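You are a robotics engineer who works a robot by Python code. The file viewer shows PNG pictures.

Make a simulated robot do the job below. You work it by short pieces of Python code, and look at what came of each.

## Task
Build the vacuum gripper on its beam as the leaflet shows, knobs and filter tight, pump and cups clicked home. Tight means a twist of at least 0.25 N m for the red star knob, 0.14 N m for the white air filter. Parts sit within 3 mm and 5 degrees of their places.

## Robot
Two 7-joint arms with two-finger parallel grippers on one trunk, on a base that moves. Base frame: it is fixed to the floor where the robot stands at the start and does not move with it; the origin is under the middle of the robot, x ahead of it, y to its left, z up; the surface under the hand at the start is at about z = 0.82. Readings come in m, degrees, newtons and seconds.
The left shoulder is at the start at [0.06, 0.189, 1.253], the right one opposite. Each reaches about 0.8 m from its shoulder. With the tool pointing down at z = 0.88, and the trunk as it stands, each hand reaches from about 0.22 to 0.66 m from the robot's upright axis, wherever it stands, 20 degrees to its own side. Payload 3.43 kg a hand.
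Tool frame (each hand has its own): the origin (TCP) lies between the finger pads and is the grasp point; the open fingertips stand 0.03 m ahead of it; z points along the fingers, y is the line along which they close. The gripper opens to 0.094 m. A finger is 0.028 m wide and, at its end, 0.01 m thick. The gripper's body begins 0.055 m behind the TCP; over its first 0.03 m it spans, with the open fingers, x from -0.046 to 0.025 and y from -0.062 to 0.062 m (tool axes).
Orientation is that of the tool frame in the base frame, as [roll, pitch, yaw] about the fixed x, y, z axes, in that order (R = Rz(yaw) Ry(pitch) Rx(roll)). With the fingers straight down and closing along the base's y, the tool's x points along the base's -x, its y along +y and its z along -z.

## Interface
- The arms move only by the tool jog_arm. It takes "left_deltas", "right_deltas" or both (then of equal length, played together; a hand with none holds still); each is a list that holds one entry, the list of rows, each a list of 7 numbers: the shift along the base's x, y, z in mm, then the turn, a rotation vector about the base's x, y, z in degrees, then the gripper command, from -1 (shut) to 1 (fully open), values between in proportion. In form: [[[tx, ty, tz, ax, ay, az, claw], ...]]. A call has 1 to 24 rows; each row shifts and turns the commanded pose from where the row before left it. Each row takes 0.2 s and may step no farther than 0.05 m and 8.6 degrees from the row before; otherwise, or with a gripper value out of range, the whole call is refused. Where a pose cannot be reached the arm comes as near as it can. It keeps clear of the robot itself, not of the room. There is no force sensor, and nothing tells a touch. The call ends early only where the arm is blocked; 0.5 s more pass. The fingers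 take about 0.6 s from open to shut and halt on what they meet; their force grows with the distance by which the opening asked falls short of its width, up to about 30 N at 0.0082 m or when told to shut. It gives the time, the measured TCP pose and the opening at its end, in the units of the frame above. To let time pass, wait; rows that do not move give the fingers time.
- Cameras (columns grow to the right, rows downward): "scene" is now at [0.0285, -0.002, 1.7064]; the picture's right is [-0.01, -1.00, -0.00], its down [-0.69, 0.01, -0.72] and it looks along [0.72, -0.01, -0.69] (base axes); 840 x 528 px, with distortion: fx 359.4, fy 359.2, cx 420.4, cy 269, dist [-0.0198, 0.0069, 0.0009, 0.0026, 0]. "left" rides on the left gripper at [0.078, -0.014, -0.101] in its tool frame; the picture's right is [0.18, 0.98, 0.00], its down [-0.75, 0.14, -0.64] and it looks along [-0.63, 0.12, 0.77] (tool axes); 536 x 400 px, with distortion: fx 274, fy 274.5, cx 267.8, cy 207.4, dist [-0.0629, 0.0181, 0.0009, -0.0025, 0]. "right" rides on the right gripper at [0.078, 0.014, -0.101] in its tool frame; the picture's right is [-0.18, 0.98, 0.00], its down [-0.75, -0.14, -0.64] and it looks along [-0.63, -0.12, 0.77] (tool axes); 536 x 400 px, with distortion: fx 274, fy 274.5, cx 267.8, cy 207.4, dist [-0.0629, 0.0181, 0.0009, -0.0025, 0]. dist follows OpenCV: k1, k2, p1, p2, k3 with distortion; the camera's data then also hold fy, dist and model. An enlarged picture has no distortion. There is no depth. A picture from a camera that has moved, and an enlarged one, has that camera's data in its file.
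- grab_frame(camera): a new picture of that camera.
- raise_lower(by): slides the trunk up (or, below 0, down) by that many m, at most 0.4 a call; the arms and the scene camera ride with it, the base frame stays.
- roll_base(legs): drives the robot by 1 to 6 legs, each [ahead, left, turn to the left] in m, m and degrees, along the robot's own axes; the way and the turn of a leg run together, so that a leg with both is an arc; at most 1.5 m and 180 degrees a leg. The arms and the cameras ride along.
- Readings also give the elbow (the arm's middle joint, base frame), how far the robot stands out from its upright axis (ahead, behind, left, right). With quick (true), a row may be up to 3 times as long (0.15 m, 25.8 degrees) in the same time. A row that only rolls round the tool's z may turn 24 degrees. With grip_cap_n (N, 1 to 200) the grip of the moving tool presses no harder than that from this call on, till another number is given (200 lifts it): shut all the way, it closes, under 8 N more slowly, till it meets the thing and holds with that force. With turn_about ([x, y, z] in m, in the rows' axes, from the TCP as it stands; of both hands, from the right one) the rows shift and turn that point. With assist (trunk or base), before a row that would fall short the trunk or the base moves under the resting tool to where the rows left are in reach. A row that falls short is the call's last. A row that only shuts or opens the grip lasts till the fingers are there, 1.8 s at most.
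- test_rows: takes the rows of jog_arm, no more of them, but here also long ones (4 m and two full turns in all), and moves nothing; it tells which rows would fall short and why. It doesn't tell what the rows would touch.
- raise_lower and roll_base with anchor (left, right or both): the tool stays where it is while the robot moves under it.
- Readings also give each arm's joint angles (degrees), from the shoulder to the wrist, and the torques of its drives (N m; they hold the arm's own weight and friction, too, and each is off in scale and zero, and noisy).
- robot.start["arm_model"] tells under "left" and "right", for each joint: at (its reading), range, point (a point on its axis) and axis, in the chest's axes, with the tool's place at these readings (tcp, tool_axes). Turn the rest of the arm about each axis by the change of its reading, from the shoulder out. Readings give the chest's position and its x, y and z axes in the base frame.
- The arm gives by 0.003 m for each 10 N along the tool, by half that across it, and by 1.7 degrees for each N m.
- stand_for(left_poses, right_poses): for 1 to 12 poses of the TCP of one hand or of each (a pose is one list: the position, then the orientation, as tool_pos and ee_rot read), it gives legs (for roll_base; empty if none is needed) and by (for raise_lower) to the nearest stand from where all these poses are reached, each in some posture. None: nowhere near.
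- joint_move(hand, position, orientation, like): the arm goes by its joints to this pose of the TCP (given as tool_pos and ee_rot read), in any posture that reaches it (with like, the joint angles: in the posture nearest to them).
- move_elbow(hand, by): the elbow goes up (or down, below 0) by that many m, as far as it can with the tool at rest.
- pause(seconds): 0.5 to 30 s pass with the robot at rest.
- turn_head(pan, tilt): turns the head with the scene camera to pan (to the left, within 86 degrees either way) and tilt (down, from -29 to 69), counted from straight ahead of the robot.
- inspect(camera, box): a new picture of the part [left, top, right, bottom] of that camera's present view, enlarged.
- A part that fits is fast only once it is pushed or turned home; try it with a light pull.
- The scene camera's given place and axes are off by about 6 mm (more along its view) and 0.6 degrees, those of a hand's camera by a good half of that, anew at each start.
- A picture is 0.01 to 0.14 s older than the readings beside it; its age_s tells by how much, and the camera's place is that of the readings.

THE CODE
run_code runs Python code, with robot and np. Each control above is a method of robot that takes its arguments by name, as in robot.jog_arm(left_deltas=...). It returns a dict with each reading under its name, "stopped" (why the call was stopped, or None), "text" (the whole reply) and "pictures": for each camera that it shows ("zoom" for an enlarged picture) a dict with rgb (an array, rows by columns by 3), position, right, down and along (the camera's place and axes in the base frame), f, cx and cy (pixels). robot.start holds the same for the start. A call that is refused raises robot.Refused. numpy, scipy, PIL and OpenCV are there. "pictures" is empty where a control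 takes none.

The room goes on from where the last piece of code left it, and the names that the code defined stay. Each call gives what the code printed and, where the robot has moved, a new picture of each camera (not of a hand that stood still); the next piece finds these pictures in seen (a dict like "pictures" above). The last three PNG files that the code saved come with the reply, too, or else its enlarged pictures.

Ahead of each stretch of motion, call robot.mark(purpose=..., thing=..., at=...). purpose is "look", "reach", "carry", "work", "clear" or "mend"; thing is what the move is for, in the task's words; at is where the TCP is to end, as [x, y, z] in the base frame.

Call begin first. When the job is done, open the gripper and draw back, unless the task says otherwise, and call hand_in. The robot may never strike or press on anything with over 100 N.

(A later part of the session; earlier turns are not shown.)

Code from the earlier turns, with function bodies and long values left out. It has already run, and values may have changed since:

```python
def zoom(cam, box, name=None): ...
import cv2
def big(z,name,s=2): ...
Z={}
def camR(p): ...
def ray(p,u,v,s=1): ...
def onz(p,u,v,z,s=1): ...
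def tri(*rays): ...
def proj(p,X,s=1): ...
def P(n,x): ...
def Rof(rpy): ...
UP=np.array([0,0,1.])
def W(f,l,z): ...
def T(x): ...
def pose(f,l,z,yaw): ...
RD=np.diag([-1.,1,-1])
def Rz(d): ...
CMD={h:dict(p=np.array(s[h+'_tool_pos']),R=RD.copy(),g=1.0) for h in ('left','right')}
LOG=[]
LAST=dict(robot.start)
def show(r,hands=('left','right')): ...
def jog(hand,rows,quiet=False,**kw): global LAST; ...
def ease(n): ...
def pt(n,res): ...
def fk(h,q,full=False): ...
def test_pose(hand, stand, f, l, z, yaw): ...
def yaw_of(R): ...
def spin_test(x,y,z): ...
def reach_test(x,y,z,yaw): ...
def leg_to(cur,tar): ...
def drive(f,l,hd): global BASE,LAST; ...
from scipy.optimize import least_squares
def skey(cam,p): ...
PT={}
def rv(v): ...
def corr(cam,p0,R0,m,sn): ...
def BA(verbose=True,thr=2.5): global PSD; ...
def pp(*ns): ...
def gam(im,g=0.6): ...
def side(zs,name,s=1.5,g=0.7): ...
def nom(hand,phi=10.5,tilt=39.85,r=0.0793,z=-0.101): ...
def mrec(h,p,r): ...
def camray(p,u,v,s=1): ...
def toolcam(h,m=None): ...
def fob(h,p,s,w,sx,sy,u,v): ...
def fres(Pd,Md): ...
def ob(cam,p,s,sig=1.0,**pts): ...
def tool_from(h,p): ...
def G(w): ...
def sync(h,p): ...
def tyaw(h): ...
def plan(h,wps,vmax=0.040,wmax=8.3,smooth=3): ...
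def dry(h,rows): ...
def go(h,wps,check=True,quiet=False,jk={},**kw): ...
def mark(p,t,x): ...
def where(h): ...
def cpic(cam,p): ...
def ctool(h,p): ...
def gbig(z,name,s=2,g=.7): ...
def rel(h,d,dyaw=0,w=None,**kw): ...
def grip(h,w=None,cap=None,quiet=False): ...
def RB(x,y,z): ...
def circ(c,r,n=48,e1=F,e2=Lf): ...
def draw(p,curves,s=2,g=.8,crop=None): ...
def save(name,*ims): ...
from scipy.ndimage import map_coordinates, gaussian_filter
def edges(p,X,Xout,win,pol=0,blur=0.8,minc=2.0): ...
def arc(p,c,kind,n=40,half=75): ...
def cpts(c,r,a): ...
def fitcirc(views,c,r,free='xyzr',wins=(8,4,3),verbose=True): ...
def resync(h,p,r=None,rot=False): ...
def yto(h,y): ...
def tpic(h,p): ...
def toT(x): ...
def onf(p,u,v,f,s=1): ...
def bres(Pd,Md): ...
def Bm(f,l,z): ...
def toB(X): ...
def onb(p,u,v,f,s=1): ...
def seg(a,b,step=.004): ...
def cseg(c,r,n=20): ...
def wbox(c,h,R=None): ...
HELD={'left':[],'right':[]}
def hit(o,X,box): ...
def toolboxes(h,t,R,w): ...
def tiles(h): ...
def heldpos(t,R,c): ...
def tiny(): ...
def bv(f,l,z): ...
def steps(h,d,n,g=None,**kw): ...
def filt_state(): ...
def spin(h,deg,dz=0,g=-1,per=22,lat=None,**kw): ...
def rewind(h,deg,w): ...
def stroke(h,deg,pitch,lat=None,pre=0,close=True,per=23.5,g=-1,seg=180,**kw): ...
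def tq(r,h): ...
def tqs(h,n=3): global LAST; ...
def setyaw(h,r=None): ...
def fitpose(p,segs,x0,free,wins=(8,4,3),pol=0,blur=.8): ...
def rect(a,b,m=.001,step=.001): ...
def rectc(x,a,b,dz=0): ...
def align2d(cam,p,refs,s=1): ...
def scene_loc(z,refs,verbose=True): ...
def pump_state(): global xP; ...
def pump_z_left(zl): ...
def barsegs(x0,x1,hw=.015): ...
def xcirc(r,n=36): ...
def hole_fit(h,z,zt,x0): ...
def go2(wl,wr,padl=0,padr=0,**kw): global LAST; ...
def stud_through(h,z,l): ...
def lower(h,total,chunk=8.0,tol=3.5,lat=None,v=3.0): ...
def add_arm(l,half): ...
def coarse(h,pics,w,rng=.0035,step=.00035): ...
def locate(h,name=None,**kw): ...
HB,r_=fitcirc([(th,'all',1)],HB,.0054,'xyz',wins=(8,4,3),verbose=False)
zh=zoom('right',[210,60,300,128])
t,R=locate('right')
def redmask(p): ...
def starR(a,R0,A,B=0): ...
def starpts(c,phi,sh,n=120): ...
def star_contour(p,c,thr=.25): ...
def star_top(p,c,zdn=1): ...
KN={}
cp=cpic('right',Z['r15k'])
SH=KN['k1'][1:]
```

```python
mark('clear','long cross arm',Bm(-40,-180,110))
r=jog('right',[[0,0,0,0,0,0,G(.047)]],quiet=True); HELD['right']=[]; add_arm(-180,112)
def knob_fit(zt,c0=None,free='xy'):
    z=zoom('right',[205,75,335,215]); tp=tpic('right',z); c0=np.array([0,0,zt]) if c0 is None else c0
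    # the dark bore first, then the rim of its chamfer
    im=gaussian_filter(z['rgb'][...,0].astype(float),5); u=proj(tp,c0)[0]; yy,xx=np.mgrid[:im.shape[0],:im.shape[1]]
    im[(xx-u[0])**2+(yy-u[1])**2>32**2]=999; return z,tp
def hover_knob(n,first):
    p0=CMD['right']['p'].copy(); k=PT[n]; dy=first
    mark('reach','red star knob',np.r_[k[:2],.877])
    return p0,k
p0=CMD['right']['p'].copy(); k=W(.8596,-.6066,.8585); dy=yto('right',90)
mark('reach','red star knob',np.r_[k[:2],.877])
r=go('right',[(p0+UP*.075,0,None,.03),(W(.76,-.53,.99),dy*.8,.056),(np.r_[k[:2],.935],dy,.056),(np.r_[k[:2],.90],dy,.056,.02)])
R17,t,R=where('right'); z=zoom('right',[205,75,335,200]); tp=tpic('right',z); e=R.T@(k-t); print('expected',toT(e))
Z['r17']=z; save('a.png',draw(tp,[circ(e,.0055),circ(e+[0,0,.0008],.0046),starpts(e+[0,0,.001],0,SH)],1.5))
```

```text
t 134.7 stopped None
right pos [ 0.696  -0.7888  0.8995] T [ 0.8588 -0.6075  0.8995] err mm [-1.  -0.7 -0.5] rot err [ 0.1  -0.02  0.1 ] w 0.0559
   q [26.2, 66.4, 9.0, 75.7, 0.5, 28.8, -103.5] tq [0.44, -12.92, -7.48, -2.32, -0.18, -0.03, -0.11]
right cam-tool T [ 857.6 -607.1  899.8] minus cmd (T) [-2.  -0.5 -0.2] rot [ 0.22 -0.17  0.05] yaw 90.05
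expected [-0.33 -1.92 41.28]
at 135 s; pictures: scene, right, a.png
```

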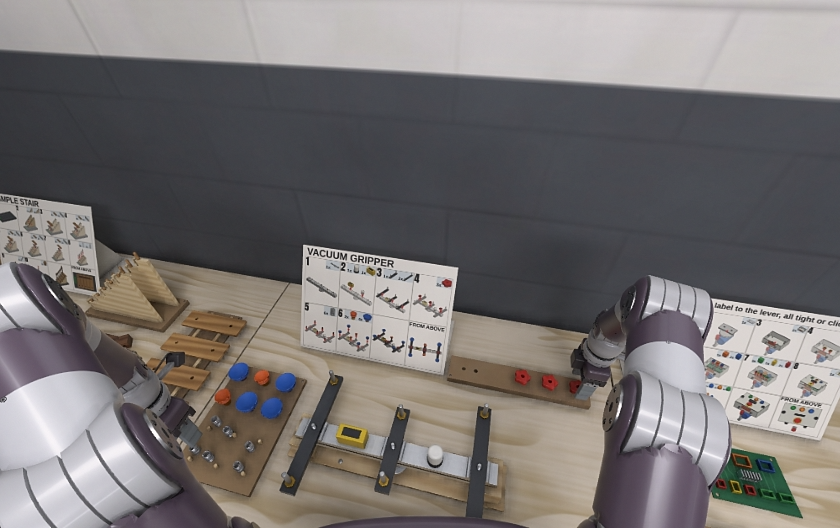

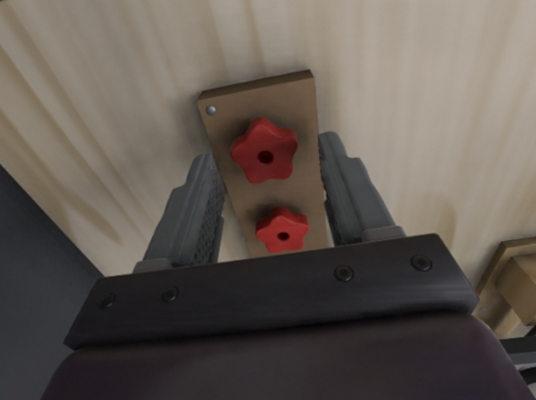

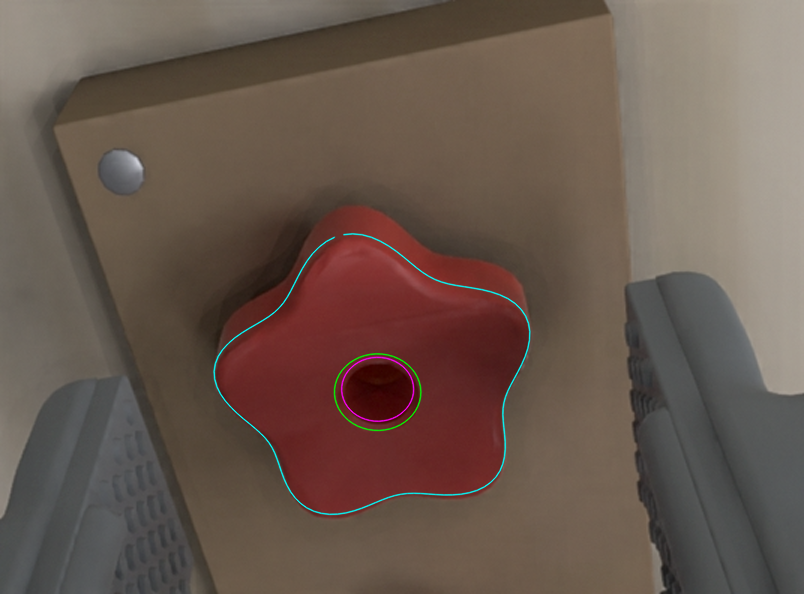

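```python
def star_segs(phi0=0,sh=None,n=180):
    P_=starpts(np.zeros(3),phi0,sh if sh is not None else SH,n); D_=np.roll(P_,-1,0)-np.roll(P_,1,0); D_/=np.linalg.norm(D_,axis=1)[:,None]; return P_+[0,0,.001],D_
def knob_fit(x0,free=(0,1,5),z=None,ymax=.03,wins=(12,5,3)):
    z=z or zoom('right',[205,95,335,220]); tp=tpic('right',z); x=np.array(x0,float); free=list(free)
    q=dict(tp); q['rgb']=np.repeat(np.clip(redmask(z)*400+50,0,255)[...,None],3,2); q.pop(('_g',.8),None)
    for it in range(2):
        P_,D_=star_segs(); Rk=rv(np.radians(x[3:])); Pw=P_@Rk.T; Dw=D_@Rk.T; nrm=np.stack([Dw[:,1],-Dw[:,0],0*Dw[:,0]],1)
        v=(Pw+x[:3]-tp['position'])[:,:2]; v/=np.linalg.norm(v,axis=1)[:,None]
        m=((nrm[:,:2]*v).sum(1)>0.1)&(np.abs(Pw[:,1])<ymax)&(Pw[:,0]<0)
        x,med,n=fitpose(q,[(P_[m],D_[m])],x,free,wins=wins if it==0 else (3,))
    c,r_=fitcirc([(tp,'all',1)],x[:3]+[0,0,.0008],.0046,'xyr',wins=(6,3),verbose=False)
    print('knob',toT(x[:3]),'yaw',round(x[5],1),'med',round(med,2),n,'| bore',toT(c[:2]),round(r_*1e3,2)); return x,c,z
x,c,z=knob_fit(np.r_[e,0,0,0],z=Z['r17']); x2,_,_=knob_fit(x,(0,1,2,5),z=Z['r17'])
CMD['right']['p']=t.copy(); CMD['right']['R']=Rz(yaw_of(R))@RD
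g=t+R@np.array([c[0],c[1],e[2]-.0185]); mark('reach','red star knob',g)
r=go('right',[(g,-x[5]*.5,None)],vmax=.01,smooth=2,quiet=True)
r=grip('right',cap=20); R18,t,R=where('right')
xK,cK,z=knob_fit([0,0,.0185,0,0,0],(0,1,2,5),ymax=.017); tp=tpic('right',z)
save('a.png',draw(tp,[circ(cK,.0046),starpts(xK[:3]+[0,0,.001],np.radians(xK[5]),SH)],1.2))
```

```text
knob [-0.83 -1.95 41.28] yaw -0.2 med 0.55 84 | bore [-0.96 -1.89] 4.4
knob [-2.42 -2.17 43.56] yaw -0.2 med 0.47 84 | bore [-2.22 -2.14] 4.47
t 137.0 stopped None
right pos [ 0.6996 -0.7864  0.876 ] T [ 0.8617 -0.6044  0.876 ] err mm [ 2.5  1.1 -1. ] rot err [ 0.1  -0.02 -0.16] w 0.0377
   q [25.9, 70.4, 8.9, 72.2, 0.2, 28.6, -103.0] tq [0.26, -12.73, -7.69, -2.64, -0.21, 0.07, -0.07]
right cam-tool T [ 861.3 -605.1  876.6] minus cmd (T) [ 1.8  1.  -0.4] rot [ 0.19  0.01 -0.12] yaw 90.03
knob [-0.75 -0.29 20.3 ] yaw -0.2 med 0.51 76 | bore [-0.52 -0.32] 4.48
at 137 s; pictures: scene, right, a.png
```

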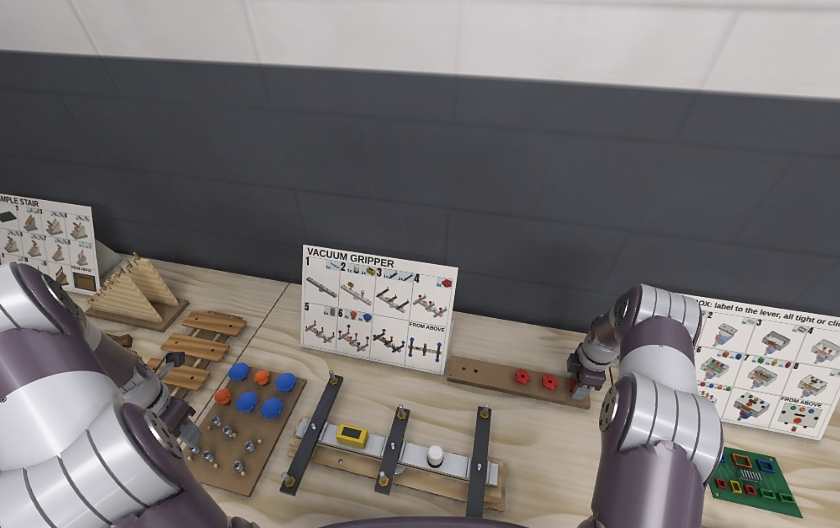

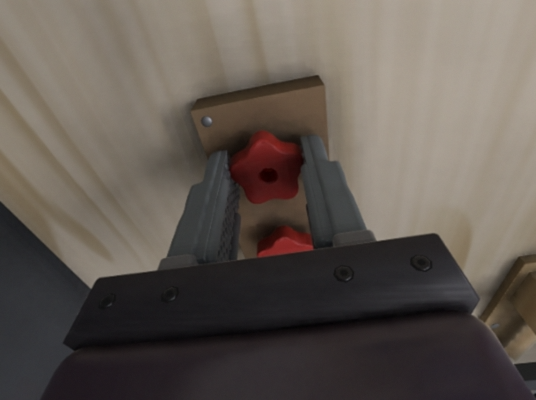

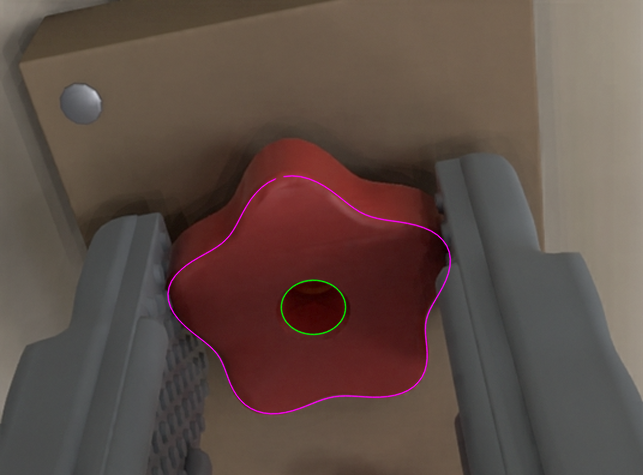

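```python
SH=SH*0.987
xK,cK,z=knob_fit([.0009,0,.0181,0,0,0],(0,1,2,5),ymax=.017,z=z)
KH=np.array([.0009,-.00005,.0181])
HELD['right']=[((0,0,28),(23,21,11))]
def carry_knob(l,yaw,KH):
    p0=CMD['right']['p'].copy(); Rn=Rz(yaw-13.3)@RD; hov=Bm(0,l,28+4.5+20)-Rn@KH+bv(1,.3,1.5)/1000; dy=yaw-tyaw('right')%360
    mark('carry','red star knob',Bm(0,l,55))
    mid=(p0+hov)/2; mid[2]=1.005
    return go('right',[(p0+UP*.035,0,None,.02),(p0*.8+hov*.2+UP*.095,dy*.15,None),(np.r_[hov[:2],1.005],dy,None),(hov,dy,None,.017)])
r=carry_knob(-180,194,KH)
t,R=locate('right',name='a.png'); xK,cK,z=knob_fit(xK,(0,1,2,5),ymax=.017); print('knob bottom B',toB(heldpos(t,R,KH+[0,0,.02])))
```

```text
knob [ 0.28 -0.12 18.7 ] yaw -0.3 med 0.52 77 | bore [ 0.51 -0.14] 4.42
t 141.4 stopped None
right pos [ 0.4987 -0.5071  0.964 ] T [ 0.602  -0.3788  0.964 ] err mm [ 2.3  1.4 -0.9] rot err [ 0.3  0.3 -0. ] w 0.0377
   q [-17.7, 26.0, 35.7, 123.7, -4.9, -5.3, -158.3] tq [0.5, -7.65, -4.84, -0.01, -0.04, -0.07, -0.18]
locate right tool B [   0.27 -178.51   68.41] sn [-0.67  0.66 -1.7 ] [ 0.03  0.06 -0.01] sd [0.24 0.28 0.2 ] n 105 inl 0.84 cmd B [   0.14 -179.97   72.1 ] yaw -166.01 tilt [-0.45  0.32]
knob [-0.06 -0.28 19.06] yaw -0.7 med 0.4 77 | bore [ 0.26 -0.21] 4.41
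knob bottom B [   0.83 -178.03   30.3 ]
at 141 s; pictures: scene, right, a.png
```

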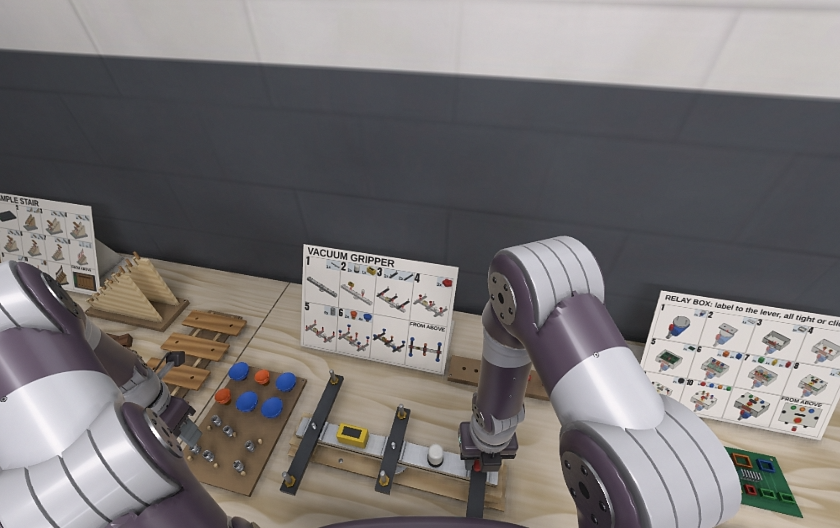

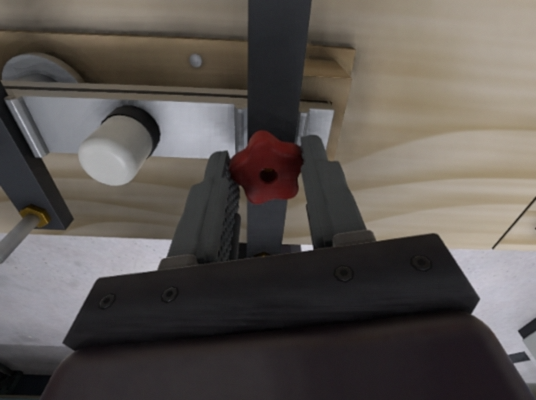

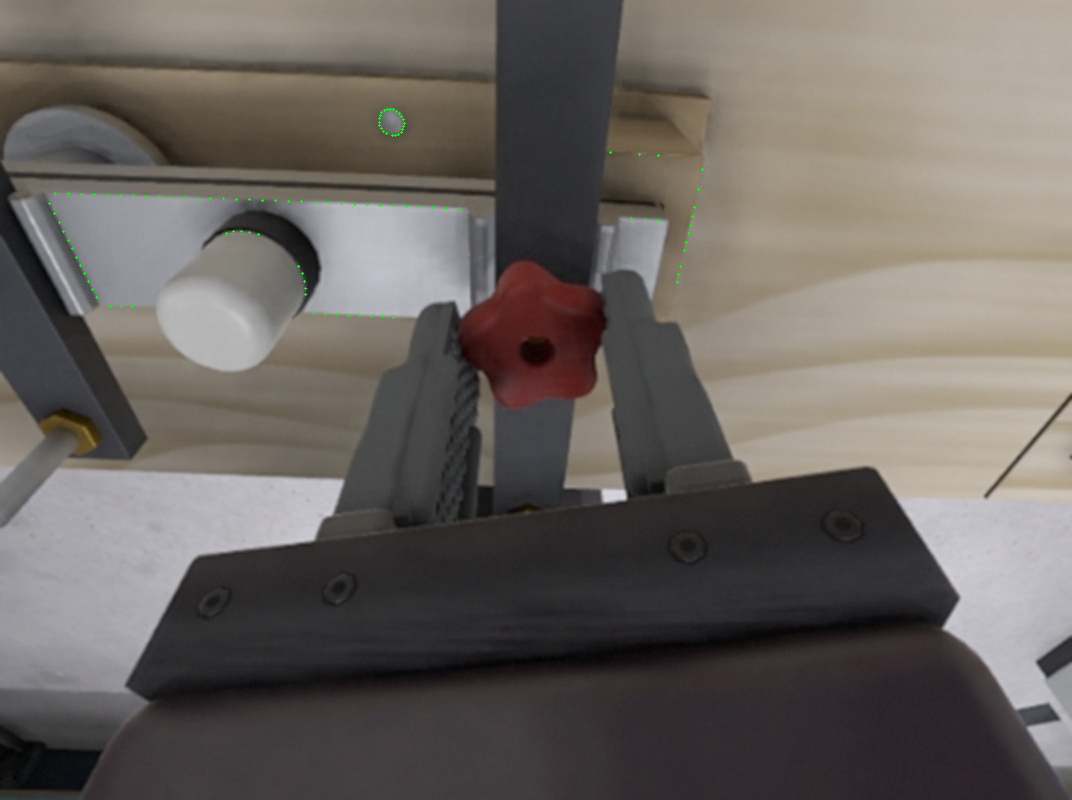

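```python
KH=np.array([.0007,-.0001,.0184])
def centre(h,c,target,dz=0,tol=.45,n=2,maxit=2,state=None):
    """shift the held point c (tool frame) onto the target's axis; state=(t,R)"""
    t,R=state
    for i in range(maxit):
        d=(target-heldpos(t,R,c))*1e3; d[2]=0
        if np.linalg.norm(d)<tol and i>0: break
        d[2]=-dz if i==0 else 0
        steps(h,d,n if i==0 else 1,quiet=True); t,R=locate(h); print('  held B',toB(heldpos(t,R,c)))
        if np.linalg.norm((target-heldpos(t,R,c))[:2])*1e3<tol+.25: break
    return t,R
t,R=centre('right',KH+[0,0,.02],Bm(0,-180,28),dz=.8,state=(t,R)); tiny()
```

```text
locate right tool B [  -0.07 -181.23   67.52] sn [ 1.15  0.52 -2.19] [ 0.02  0.03 -0.  ] sd [0.24 0.27 0.18] n 108 inl 0.88 cmd B [  -0.48 -181.94   71.3 ] yaw -166.04 tilt [-0.46  0.39]
  held B [   0.28 -180.7    29.12]
locate right tool B [  -0.2  -181.05   67.37] sn [ 0.97 -1.73 -2.45] [0.02 0.03 0.03] sd [0.25 0.28 0.19] n 105 inl 0.91 cmd B [  -0.76 -181.24   71.3 ] yaw -166.06 tilt [-0.46  0.35]
  held B [   0.15 -180.55   28.97]
at 143 s; pictures: scene, t.png
```

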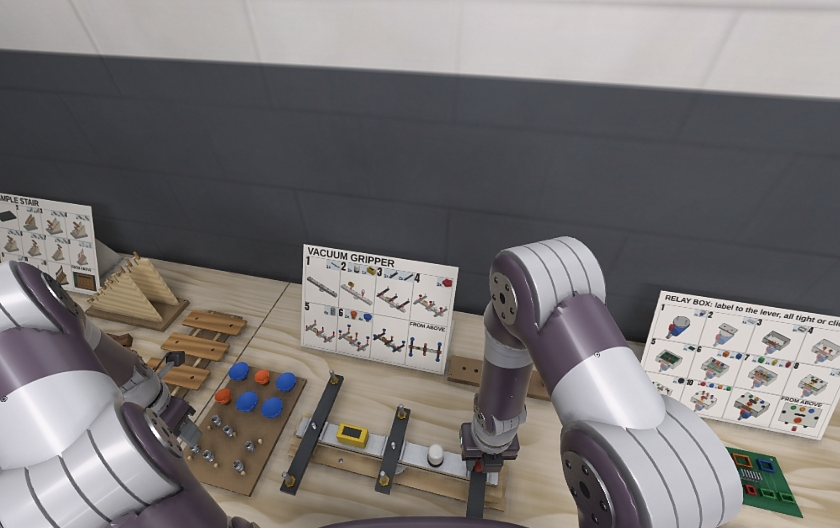

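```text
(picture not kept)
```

```python
def lower_v(h,chunks,tol=1.2,lat=None,state=None,c=None):
    t,R=state; e0=t[2]-CMD[h]['p'][2]
    for i,d in enumerate(chunks):
        r=steps(h,np.array([0,0,-d],float)+(lat if (lat is not None and i==0) else 0),max(1,int(np.ceil(d/2.5))),quiet=True)
        t,R=locate(h,verbose=False); lag=1e3*(t[2]-CMD[h]['p'][2]-e0); print('down',d,'lag',round(lag,1),'held B',toB(heldpos(t,R,c)),'tq',r[h+'_joint torques'],'w',r[h+'_width'])
        if lag>tol or r.get('stopped'): break
    return t,R
mark('work','red star knob',Bm(0,-180,50))
t,R=lower_v('right',[5,4,3,3],lat=bv(0,.3,0),state=(t,R),c=KH+[0,0,.02])
xK,cK,z=knob_fit(xK,(0,1,2,5),ymax=.017); tiny()
```

```text
down 5 lag 0.3 held B [  -0.57 -179.72   24.27] tq [0.86, -6.91, -5.33, -0.19, -0.16, -0.08, -0.13] w 0.0377
down 4 lag 0.3 held B [  -0.75 -179.67   20.3 ] tq [0.75, -7.43, -5.21, 0.0, -0.16, -0.1, -0.09] w 0.0377
down 3 lag 0.2 held B [  -1.19 -179.89   17.17] tq [1.3, -7.59, -5.5, -0.88, -0.18, -0.67, -0.08] w 0.0377
down 3 lag 3.3 held B [  -1.03 -179.8    17.25] tq [0.54, -5.93, -4.1, -0.99, -0.08, -0.75, -0.13] w 0.0377
knob [-0.09 -0.33 19.08] yaw -0.5 med 0.48 77 | bore [-0.35 -0.27] 5.19
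at 146 s; pictures: scene, right, t.png
```

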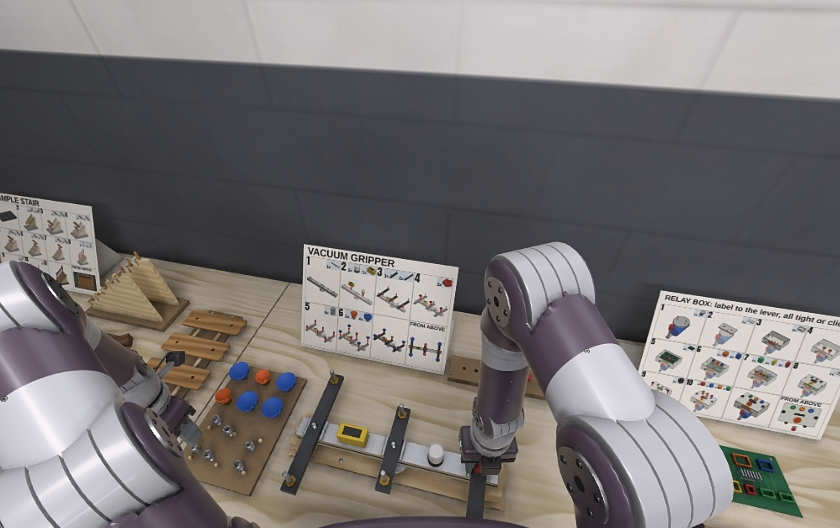

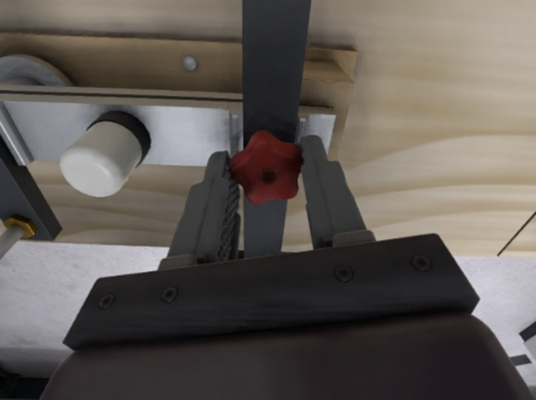

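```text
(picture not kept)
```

```python
def screw_rows(h,deg,feed,e,g=-1,per=24,lat=None):
    n=int(np.ceil(abs(deg)/per)); R=CMD[h]['R'].copy(); rows=[]; e=np.array([e[0],e[1],0])
    wts=np.ones(n); 
    for i in range(n):
        Rn=Rz(-deg/n)@R; d=-(Rn-R)@e*1e3+np.array([0,0,-feed/n])+(0 if lat is None else lat/n); rows.append(list(d)+[0,0,-deg/n,g]); R=Rn
    return rows
def dryq(h,rows): return robot.test_rows(**{h+'_deltas':[[[float(v) for v in q] for q in rows[:24]]]})['text']
def runq(h,rows,**kw):
    t_=dry(h,rows)
    if not t_.startswith('every'): raise RuntimeError(t_)
    for i in range(0,len(rows),24):
        r=jog(h,rows[i:i+24],quiet=i+24<len(rows),quick=True,**kw)
        if r.get('stopped'): break
    return r
for dg in (468,432,360,324): print(dg,dry('right',screw_rows('right',dg,0,(.0009,0)))[:120])
```

```text
468 every row is in reach
432 every row is in reach
360 every row is in reach
324 every row is in reach
at 146 s; pictures: scene
```

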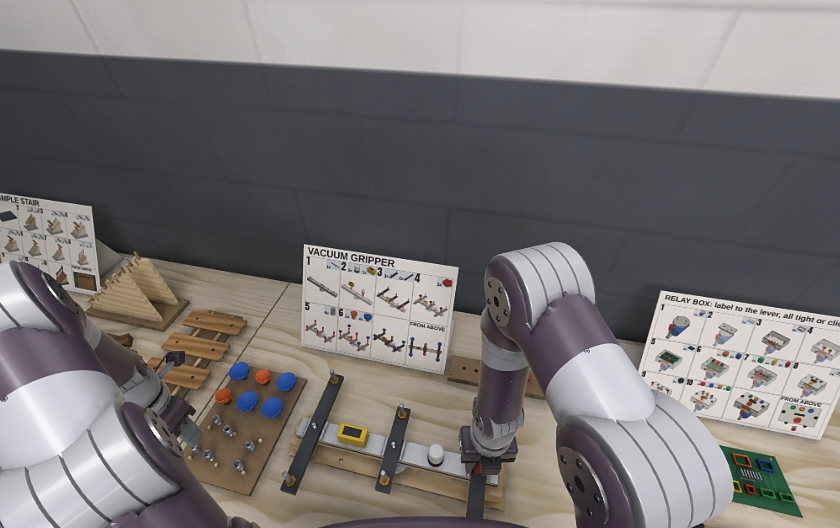

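```python
r=runq('right',screw_rows('right',468,0,(.0009,0)),grip_cap_n=15)
t,R=locate('right'); xK,cK,z=knob_fit(xK,(0,1,2,5),ymax=.017); print('held B',toB(heldpos(t,R,KH+[0,0,.02]))); tiny()
```

```text
t 151.4 stopped None
right pos [ 0.4975 -0.5066  0.9482] T [ 0.6007 -0.3786  0.9482] err mm [ 1.   1.8 -0.9] rot err [ 0.1  -0.03 -0.3 ] w 0.0377
   q [-17.7, 13.8, 58.6, 107.6, 131.4, 0.2, 173.6] tq [1.47, -5.9, -5.01, -0.07, -0.06, -0.75, -0.12]
locate right tool B [   0.69 -178.32   52.65] sn [-0.79  0.39 -2.02] [ 0.01 -0.01  0.01] sd [0.26 0.24 0.35] n 75 inl 0.53 cmd B [   0.17 -179.82   56.3 ] yaw 85.73 tilt [0.03 0.19]
knob [-0.1  -0.13 18.27] yaw -0.2 med 0.56 77 | bore [ 0.12 -0.23] 4.44
held B [   0.76 -178.9    14.24]
at 151 s; pictures: scene, right, t.png
```

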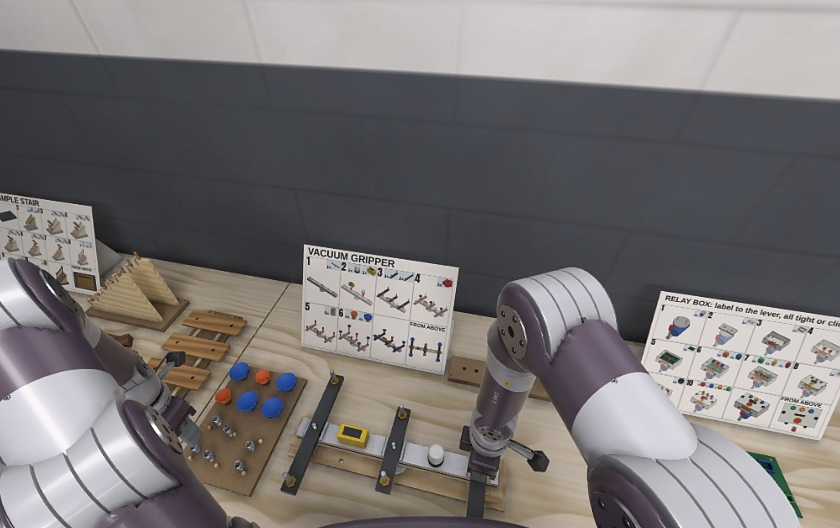

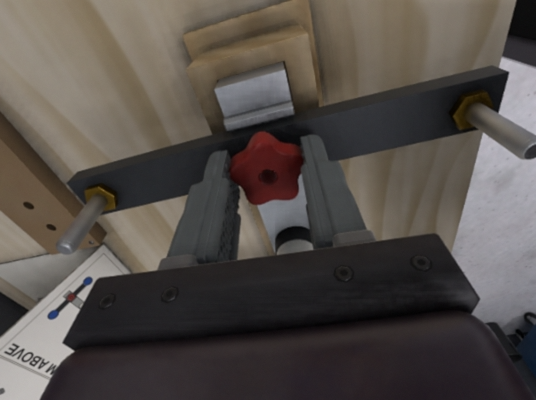

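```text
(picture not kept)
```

```python
r=rewind('right',612,.053)
t,R=locate('right'); e=R.T@(Bm(0,-180,35)-t)
def knob_on_stud(l,t,R,z0=35,yaw0=0):
    """fit only the height and turn of a knob that is on the stud at l"""
    z=zoom('right',[205,95,335,220]); e=R.T@(Bm(0,l,z0)-t)
    x,c,z=knob_fit(np.r_[e,0,0,yaw0],(0,1,5),z=z)
    tp=tpic('right',z); o=tp['position']; d=x[:3]-o; d/=np.linalg.norm(d); ow=t+R@o; dw=R@d
    A=Bm(0,l,0); s_=((A-ow)[:2]@dw[:2])/(dw[:2]@dw[:2]); X=ow+s_*dw
    print('knob top B',toB(X),'in tool',toT(R.T@(X-t))); return X,x[5],z
X,yk,z=knob_on_stud(-180,t,R); tp=tpic('right',z); save('a.png',draw(tp,[starpts(R.T@(X-t)+[0,0,.001],np.radians(yk),SH)],1))
```

```text
t 158.0 stopped None
right pos [ 0.4978 -0.5088  0.948 ] T [ 0.6015 -0.3806  0.948 ] err mm [ 1.3 -0.4 -1.1] rot err [-0.36  0.01  0.3 ] w 0.0529
   q [-18.2, 15.9, 56.0, 109.2, -164.5, 1.1, -142.4] tq [0.92, -6.33, -5.65, -0.24, -0.01, 0.04, -0.11]
locate right tool B [   0.29 -178.38   53.52] sn [-0.67  1.03 -1.81] [ 0.02  0.   -0.01] sd [0.23 0.41 0.44] n 47 inl 0.83 cmd B [   0.17 -179.82   56.3 ] yaw -21.89 tilt [ 0.15 -0.35]
knob [-0.61 -1.84 18.53] yaw -1.2 med 0.76 16 | bore [-1.81 -1.57] 4.69
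knob top B [  -0.13 -180.19   35.62] in tool [-0.21 -1.76 17.92]
at 158 s; pictures: scene, right, a.png
```

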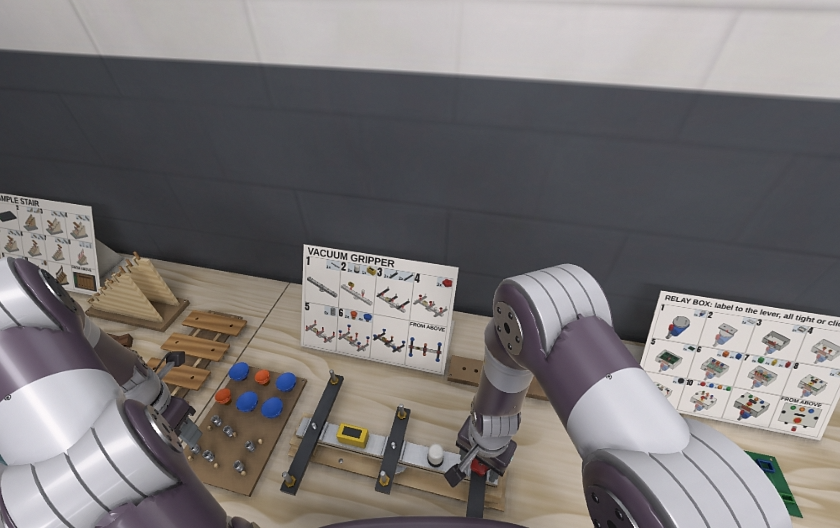

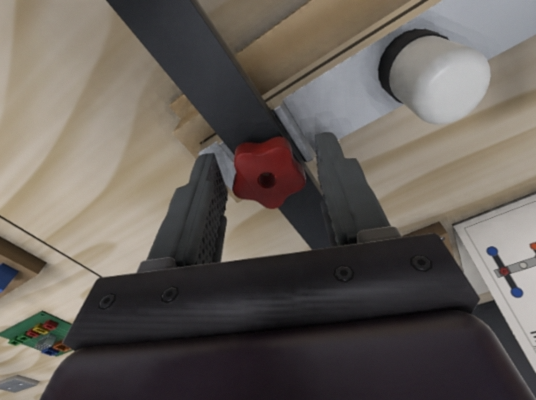

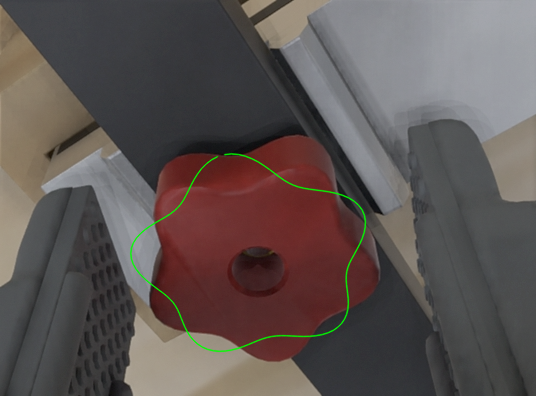

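```python
X,yk,z=knob_on_stud(-180,t,R,35,36); tp=tpic('right',z); save('a.png',draw(tp,[starpts(R.T@(X-t)+[0,0,.001],np.radians(yk),SH)],1))
```

```text
knob [-2.23 -0.91 18.53] yaw 36.4 med 0.57 78 | bore [-2.46 -1.25] 5.25
knob top B [   0.52 -179.18   37.67] in tool [-0.44 -0.59 15.86]
at 158 s; pictures: a.png
```

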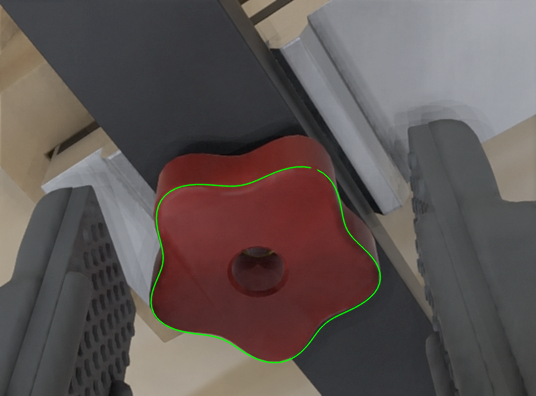

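```python
x,c,_=knob_fit(np.r_[R.T@(X-t),0,0,36],(0,1,2,5),z=z)
zb=zoom('right',[245,160,290,200]); tp=tpic('right',zb)
c,r_=fitcirc([(tp,'all',1)],x[:3],.0053,'xyr',wins=(8,4,3),verbose=False); print(toT(c),r_)
save('a.png',draw(tp,[circ(c,r_)]+[circ(c+[0,0,d],.003) for d in (.004,.0065,.009)],1.5,.5))
t,R=locate('right',name='b.png')
```

```text
knob [-0.46 -0.78 16.4 ] yaw 36.2 med 0.46 80 | bore [-1.03 -0.98] 5.16
[-0.49 -0.82 16.4 ] 0.005173220272315557
locate right tool B [   0.29 -178.38   53.52] sn [-0.67  1.02 -1.82] [ 0.02  0.   -0.  ] sd [0.23 0.41 0.44] n 48 inl 0.83 cmd B [   0.17 -179.82   56.3 ] yaw -21.88 tilt [ 0.15 -0.35]
at 158 s; pictures: a.png, b.png
```

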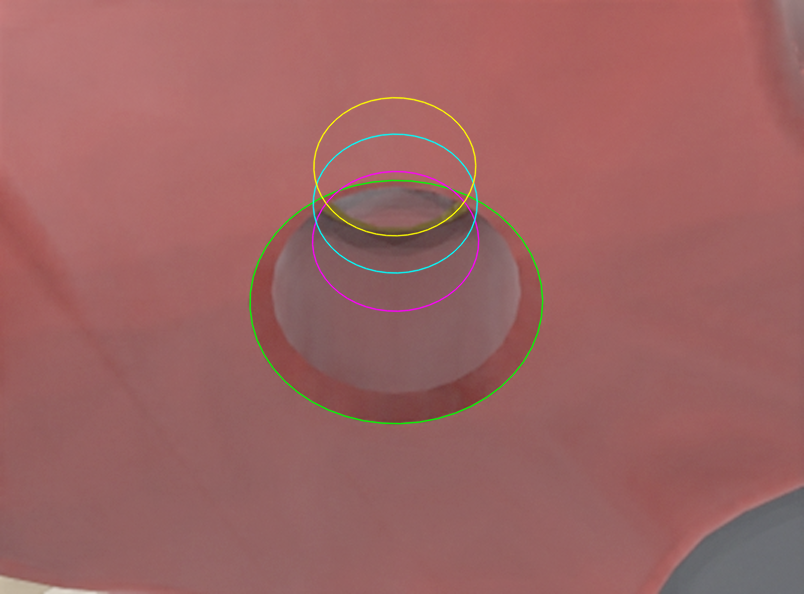

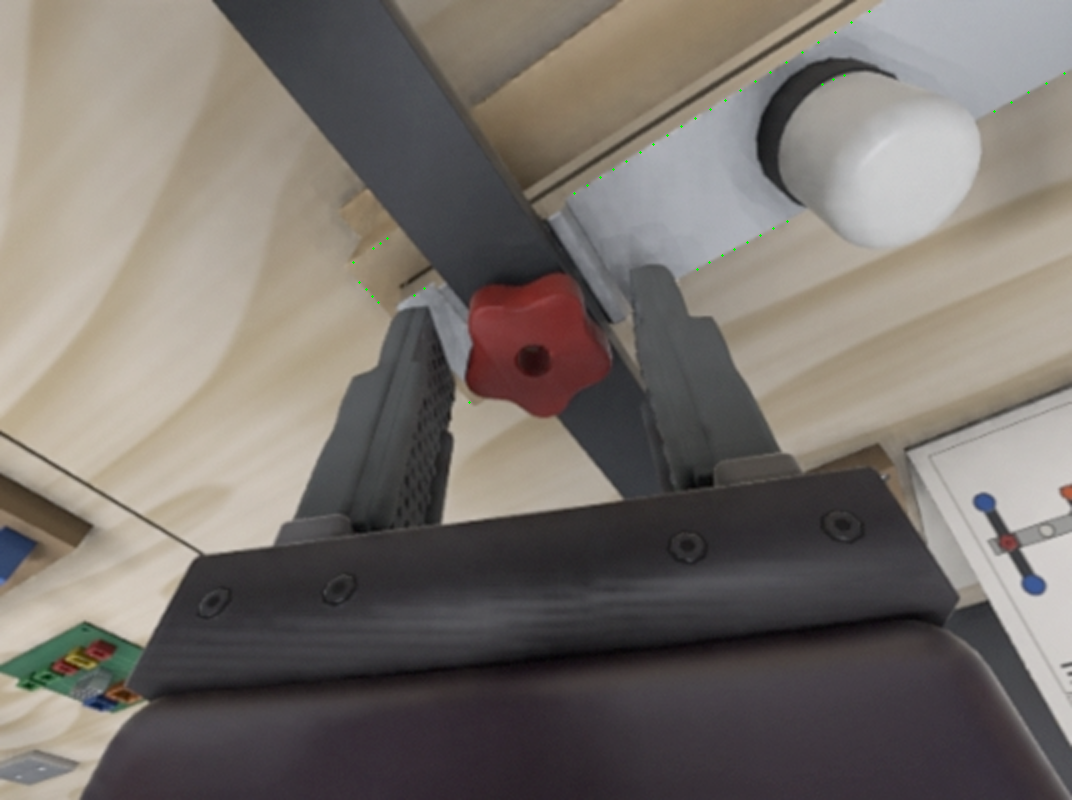

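```python
print([ (e['r']['right_tool_pos'][2],round(e['p'][2],4)) for e in LOG[-8:]])
zb0=zb
d=R@np.array([-.45,-.75,0]); d[2]=0
r=jog('right',[list(d)+[0,0,0,G(.053)],[0,0,0,0,0,0,-1]],quiet=True,grip_cap_n=15)
zb1=zoom('right',[245,160,290,200])
r=runq('right',screw_rows('right',504,2.6,(0,0)))
t,R=locate('right'); zb2=zoom('right',[245,160,290,200]); side([zb0,zb1,zb2],'a.png',1,.5)
X,yk,z=knob_on_stud(-180,t,R,35,36); x,c,_=knob_fit(np.r_[R.T@(X-t),0,0,36],(0,1,2,5),z=z,ymax=.017)
```

```text
[(0.9629, np.float64(0.9641)), (0.9572, np.float64(0.9591)), (0.954, np.float64(0.9551)), (0.9499, np.float64(0.9521)), (0.9499, np.float64(0.9491)), (0.9482, np.float64(0.9491)), (0.9477, np.float64(0.9491)), (0.948, np.float64(0.9491))]
t 163.7 stopped None
right pos [ 0.4966 -0.5099  0.9462] T [ 0.6006 -0.382   0.9462] err mm [ 0.2 -0.6 -0.3] rot err [ 0.2  0.1 -0.1] w 0.0381
   q [-17.5, 13.6, 59.6, 106.8, 90.0, 0.3, 106.7] tq [0.65, -6.47, -5.72, -0.56, -0.12, 0.02, -0.16]
locate right tool B [  -1.23 -179.82   50.62] sn [-1.53 -0.49 -1.63] [ 0.02 -0.02  0.05] sd [0.25 0.27 0.19] n 67 inl 0.69 cmd B [   0.31 -180.68   53.7 ] yaw -166.07 tilt [-0.26  0.21]
knob [ 0.3  -0.11 15.61] yaw 35.3 med 0.44 69 | bore [0.66 0.04] 3.98
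knob top B [  -0.03 -179.53   36.48] in tool [ 1.29  0.07 14.13]
knob [ 0.05 -0.18 15.89] yaw 35.3 med 0.33 61 | bore [0.48 0.  ] 3.99
at 164 s; pictures: scene, right, a.png
```

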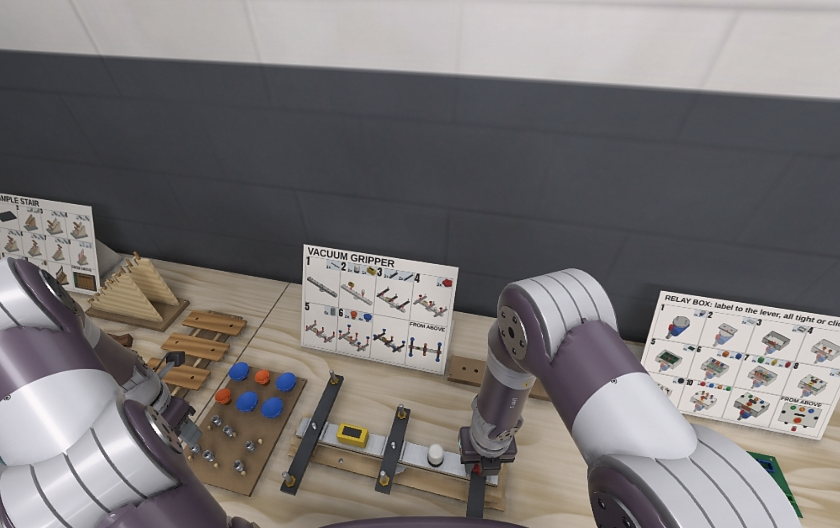

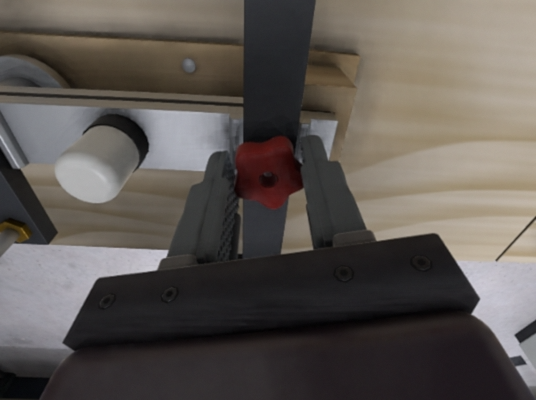

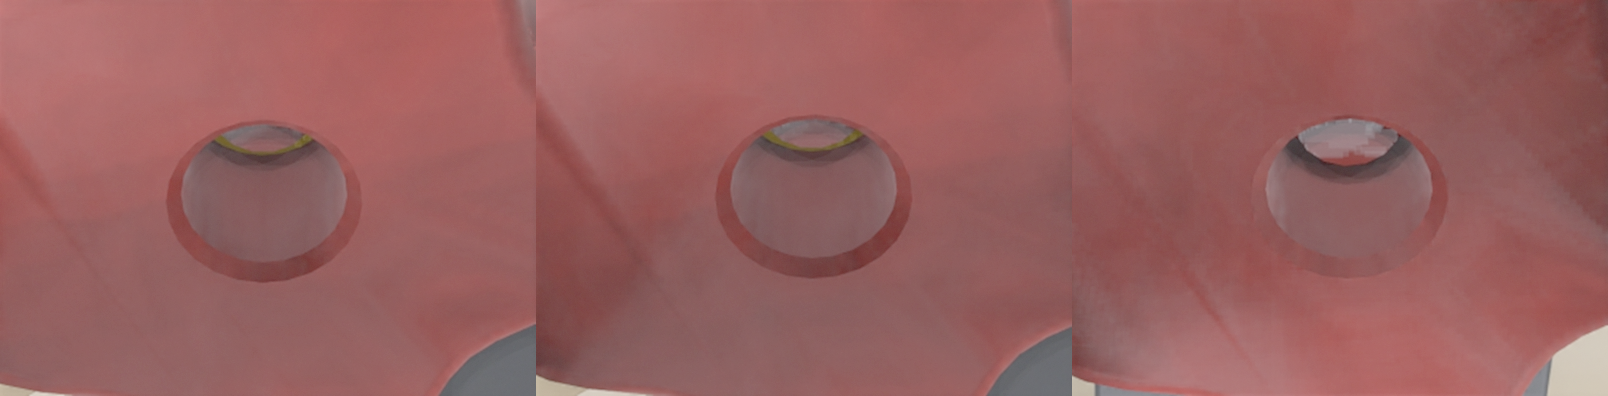

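```python
SH=SH*(.02005/(SH[0]+SH[1]))
def stud_depth(show=None):
    zb=zoom('right',[243,155,293,200]); tp=tpic('right',zb)
    best=None
    for dx in (-.002,-.001,0,.001,.002):
        c,r_=fitcirc([(tp,'all',0)],[dx,0,.016],.0052,'xyr',wins=(12,5,3),verbose=False)
        if best is None or abs(r_-.0052)<abs(best[1]-.0052): best=(c,r_)
    c,r_=best
    im=draw(tp,[circ(c,r_)]+[circ(c+[0,0,d],.003)[:] for d in (.004,.006,.008,.010)],1.5,.5,crop=(c+[0,0,.002],190)); return im
r=runq('right',screw_rows('right',108,.3,(.0008,0)))
r=rewind('right',612,.053)
t,R=locate('right'); X,yk,z=knob_on_stud(-180,t,R,35,0); im0=stud_depth()
d=(X-t)*1e3; d[2]=0; print(d)
r=jog('right',[list(d)+[0,0,0,G(.053)],[0,0,0,0,0,0,-1]],quiet=True,grip_cap_n=15)
r=runq('right',screw_rows('right',504,2.1,(0,0)))
t,R=locate('right'); X,yk,z=knob_on_stud(-180,t,R,33,0); save('a.png',im0,stud_depth())
```

```text
t 165.0 stopped None
right pos [ 0.4965 -0.5098  0.9458] T [ 0.6005 -0.3819  0.9458] err mm [-0.9 -1.3 -0.4] rot err [ 0.04 -0.22  0.1 ] w 0.0381
   q [-17.7, 12.9, 60.7, 106.2, 144.8, 0.1, 160.0] tq [0.74, -6.89, -5.7, -1.37, 0.07, 0.15, -0.07]
t 171.9 stopped None
right pos [ 0.4991 -0.5084  0.9449] T [ 0.6027 -0.3799  0.9449] err mm [ 1.7  0.1 -1.3] rot err [-0.34 -0.13  0.7 ] w 0.0529
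   q [-18.2, 15.7, 57.2, 107.8, -156.9, 0.9, -150.5] tq [0.32, -6.05, -5.55, -0.16, 0.02, 0.05, -0.11]
locate right tool B [   2.07 -177.73   50.02] sn [ 0.12  1.   -1.21] [ 0.03  0.01 -0.06] sd [0.24 0.43 0.49] n 43 inl 0.86 cmd B [   1.14 -179.69   53.4 ] yaw -21.44 tilt [ 0.3  -0.37]
knob [ 0.42 -1.98 15.02] yaw 0.7 med 0.65 83 | bore [ 0.32 -2.12] 5.2
knob top B [   0.52 -179.19   35.87] in tool [ 1.01 -1.86 14.15]
[-1.8417 -1.0635  0.    ]
t 177.7 stopped None
right pos [ 0.4982 -0.5098  0.9421] T [ 0.6021 -0.3815  0.9421] err mm [ 2.6 -0.2 -2. ] rot err [ 0.1  0.2 -0.2] w 0.037
   q [-17.4, 13.9, 60.1, 106.0, 94.7, 0.2, 102.0] tq [0.45, -5.41, -5.36, -0.56, 0.16, 0.9, 0.04]
locate right tool B [   1.13 -180.96   48.2 ] sn [-0.63  0.47 -1.84] [0.05 0.01 0.14] sd [0.21 0.23 0.16] n 105 inl 0.87 cmd B [  -0.4  -181.15   51.3 ] yaw -166.04 tilt [-0.39  0.09]
knob [ 0.2  -1.38 15.2 ] yaw 7.5 med 0.88 41 | bore [-0.06 -0.92] 4.09
knob top B [  -0.02 -179.6    31.68] in tool [-0.68 -1.55 16.52]
at 178 s; pictures: scene, a.png
```

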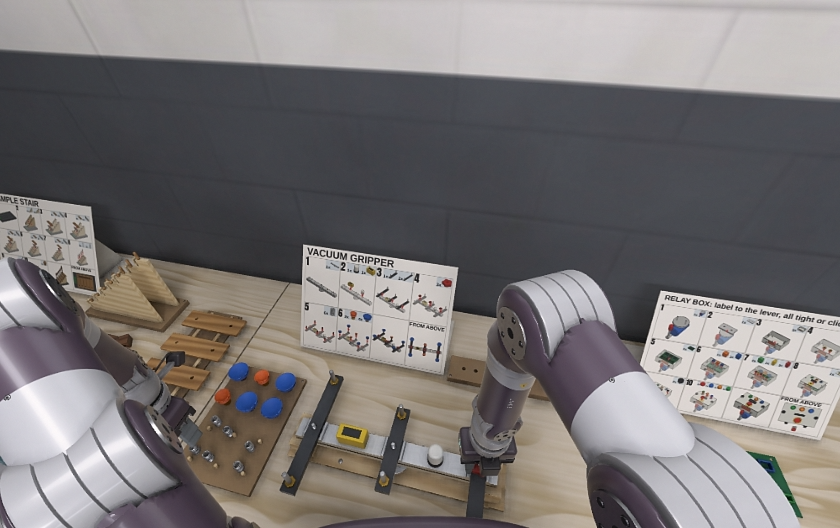

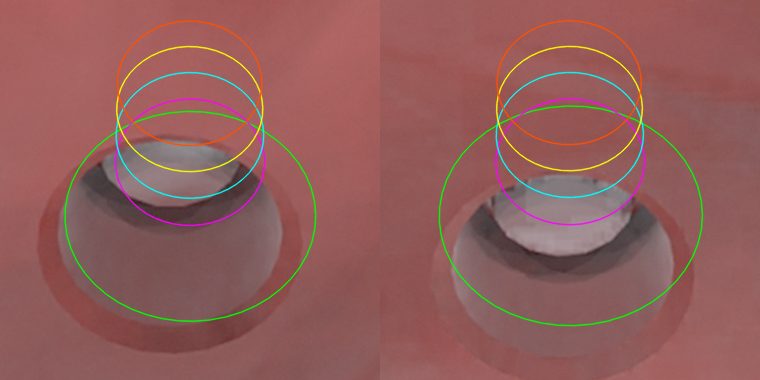

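```python
z=zoom('right',[205,95,335,220]); best=None
for y0 in range(0,72,12):
    try:
        x,c,_=knob_fit([-.0005,-.0015,.0155,0,0,y0],(0,1,5),z=z,ymax=.017)
    except Exception as ex: print(ex)
zs=zoom('scene',[440,425,520,500]); side([z,zs],'a.png',1.2,.6)
print(LAST['text'])
```

```text
knob [-1.12 -1.84 15.5 ] yaw 15.1 med 0.93 38 | bore [-1.4  -1.26] 4.06
knob [-2.47 -1.47 15.5 ] yaw 22.9 med 0.46 63 | bore [-2.6  -1.32] 5.1
knob [-2.46 -1.47 15.5 ] yaw 22.9 med 0.46 63 | bore [-2.6  -1.32] 5.1
knob [-1.67 -1.66 15.5 ] yaw 27.9 med 0.71 38 | bore [-1.42 -1.27] 4.06
knob [ 0.54 -2.98 15.5 ] yaw 45.6 med 0.89 29 | bore [ 1.71 -3.97] 5.19
knob [-1.84 -0.69 15.5 ] yaw 57.9 med 0.32 19 | bore [-2.56 -1.19] 5.04
Traceback (most recent call last):
  File "code93", line 7, in <module>
    zs=zoom('scene',[440,425,520,500]); side([z,zs],'a.png',1.2,.6)
                                        ~~~~^^^^^^^^^^^^^^^^^^^^^^^
  File "code18", line 5, in side
    Image.fromarray(np.hstack([cv2.resize(gam(z['rgb'],g),None,fx=s,fy=s,interpolation=cv2.INTER_CUBIC) for z in zs])).save(name)
                    ~~~~~~~~~^^^^^^^^^^^^^^^^^^^^^^^^^^^^^^^^^^^^^^^^^^^^^^^^^^^^^^^^^^^^^^^^^^^^^^^^^^^^^^^^^^^^^^^^
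ValueError: all the input array dimensions except for the concatenation axis must match exactly, but along dimension 0, the array at index 0 has size 475 and the array at index 1 has size 631
at 178 s; pictures: 624_zoom.png, 625_zoom.png
```

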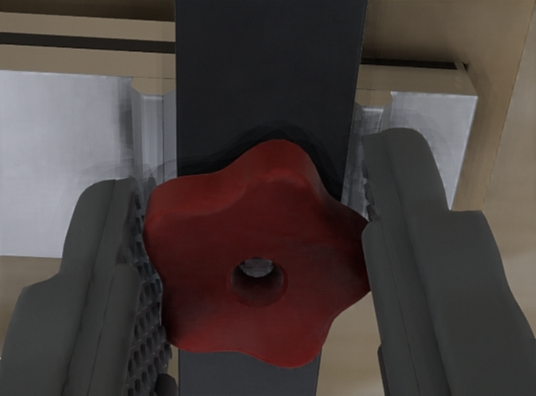

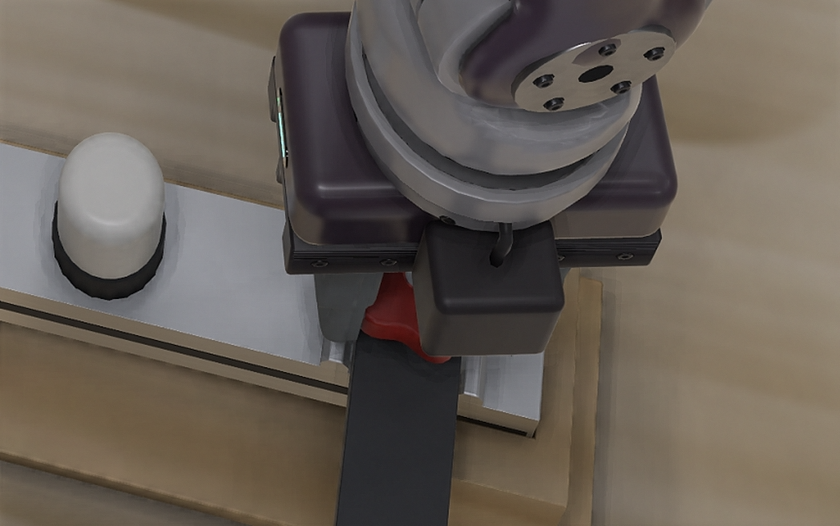

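```python
def side(zs,name,s=1.5,g=0.7): save(name,*[cv2.resize(gam(z['rgb'],g),None,fx=s,fy=s,interpolation=cv2.INTER_CUBIC) for z in zs])
def knob_yaw(x0,ys=range(0,72,12)):
    import io,contextlib
    z=zoom('right',[205,95,335,220]); out=[]
    for y0 in ys:
        with contextlib.redirect_stdout(io.StringIO()) as f_:
            try: x,c,_=knob_fit([x0[0],x0[1],x0[2],0,0,y0],(0,1,5),z=z,ymax=.017)
            except Exception: continue
        w_=f_.getvalue().split(); out.append((int(w_[w_.index('med')+2])/(float(w_[w_.index('med')+1])+.3),x))
    x=max(out,key=lambda a:a[0])[1]; print('knob in hand',toT(x[:3]),'yaw',round(x[5]%72,1)); return x,z
r=jog('right',[[0,0,0,0,0,0,-1],[0,0,0,0,0,-4,-1],[0,0,0,0,0,-4,-1]],quiet=True,grip_cap_n=22)
print(tqs('right',1).ravel(),r['right_width']); x,z2=knob_yaw([-.002,-.0015,.0155]); tiny()
```

```text
[0.35 0.3  0.43 0.4 ] 0.0364
knob in hand [-2.08 -2.02 15.5 ] yaw 15.1
at 179 s; pictures: scene, right, t.png
```

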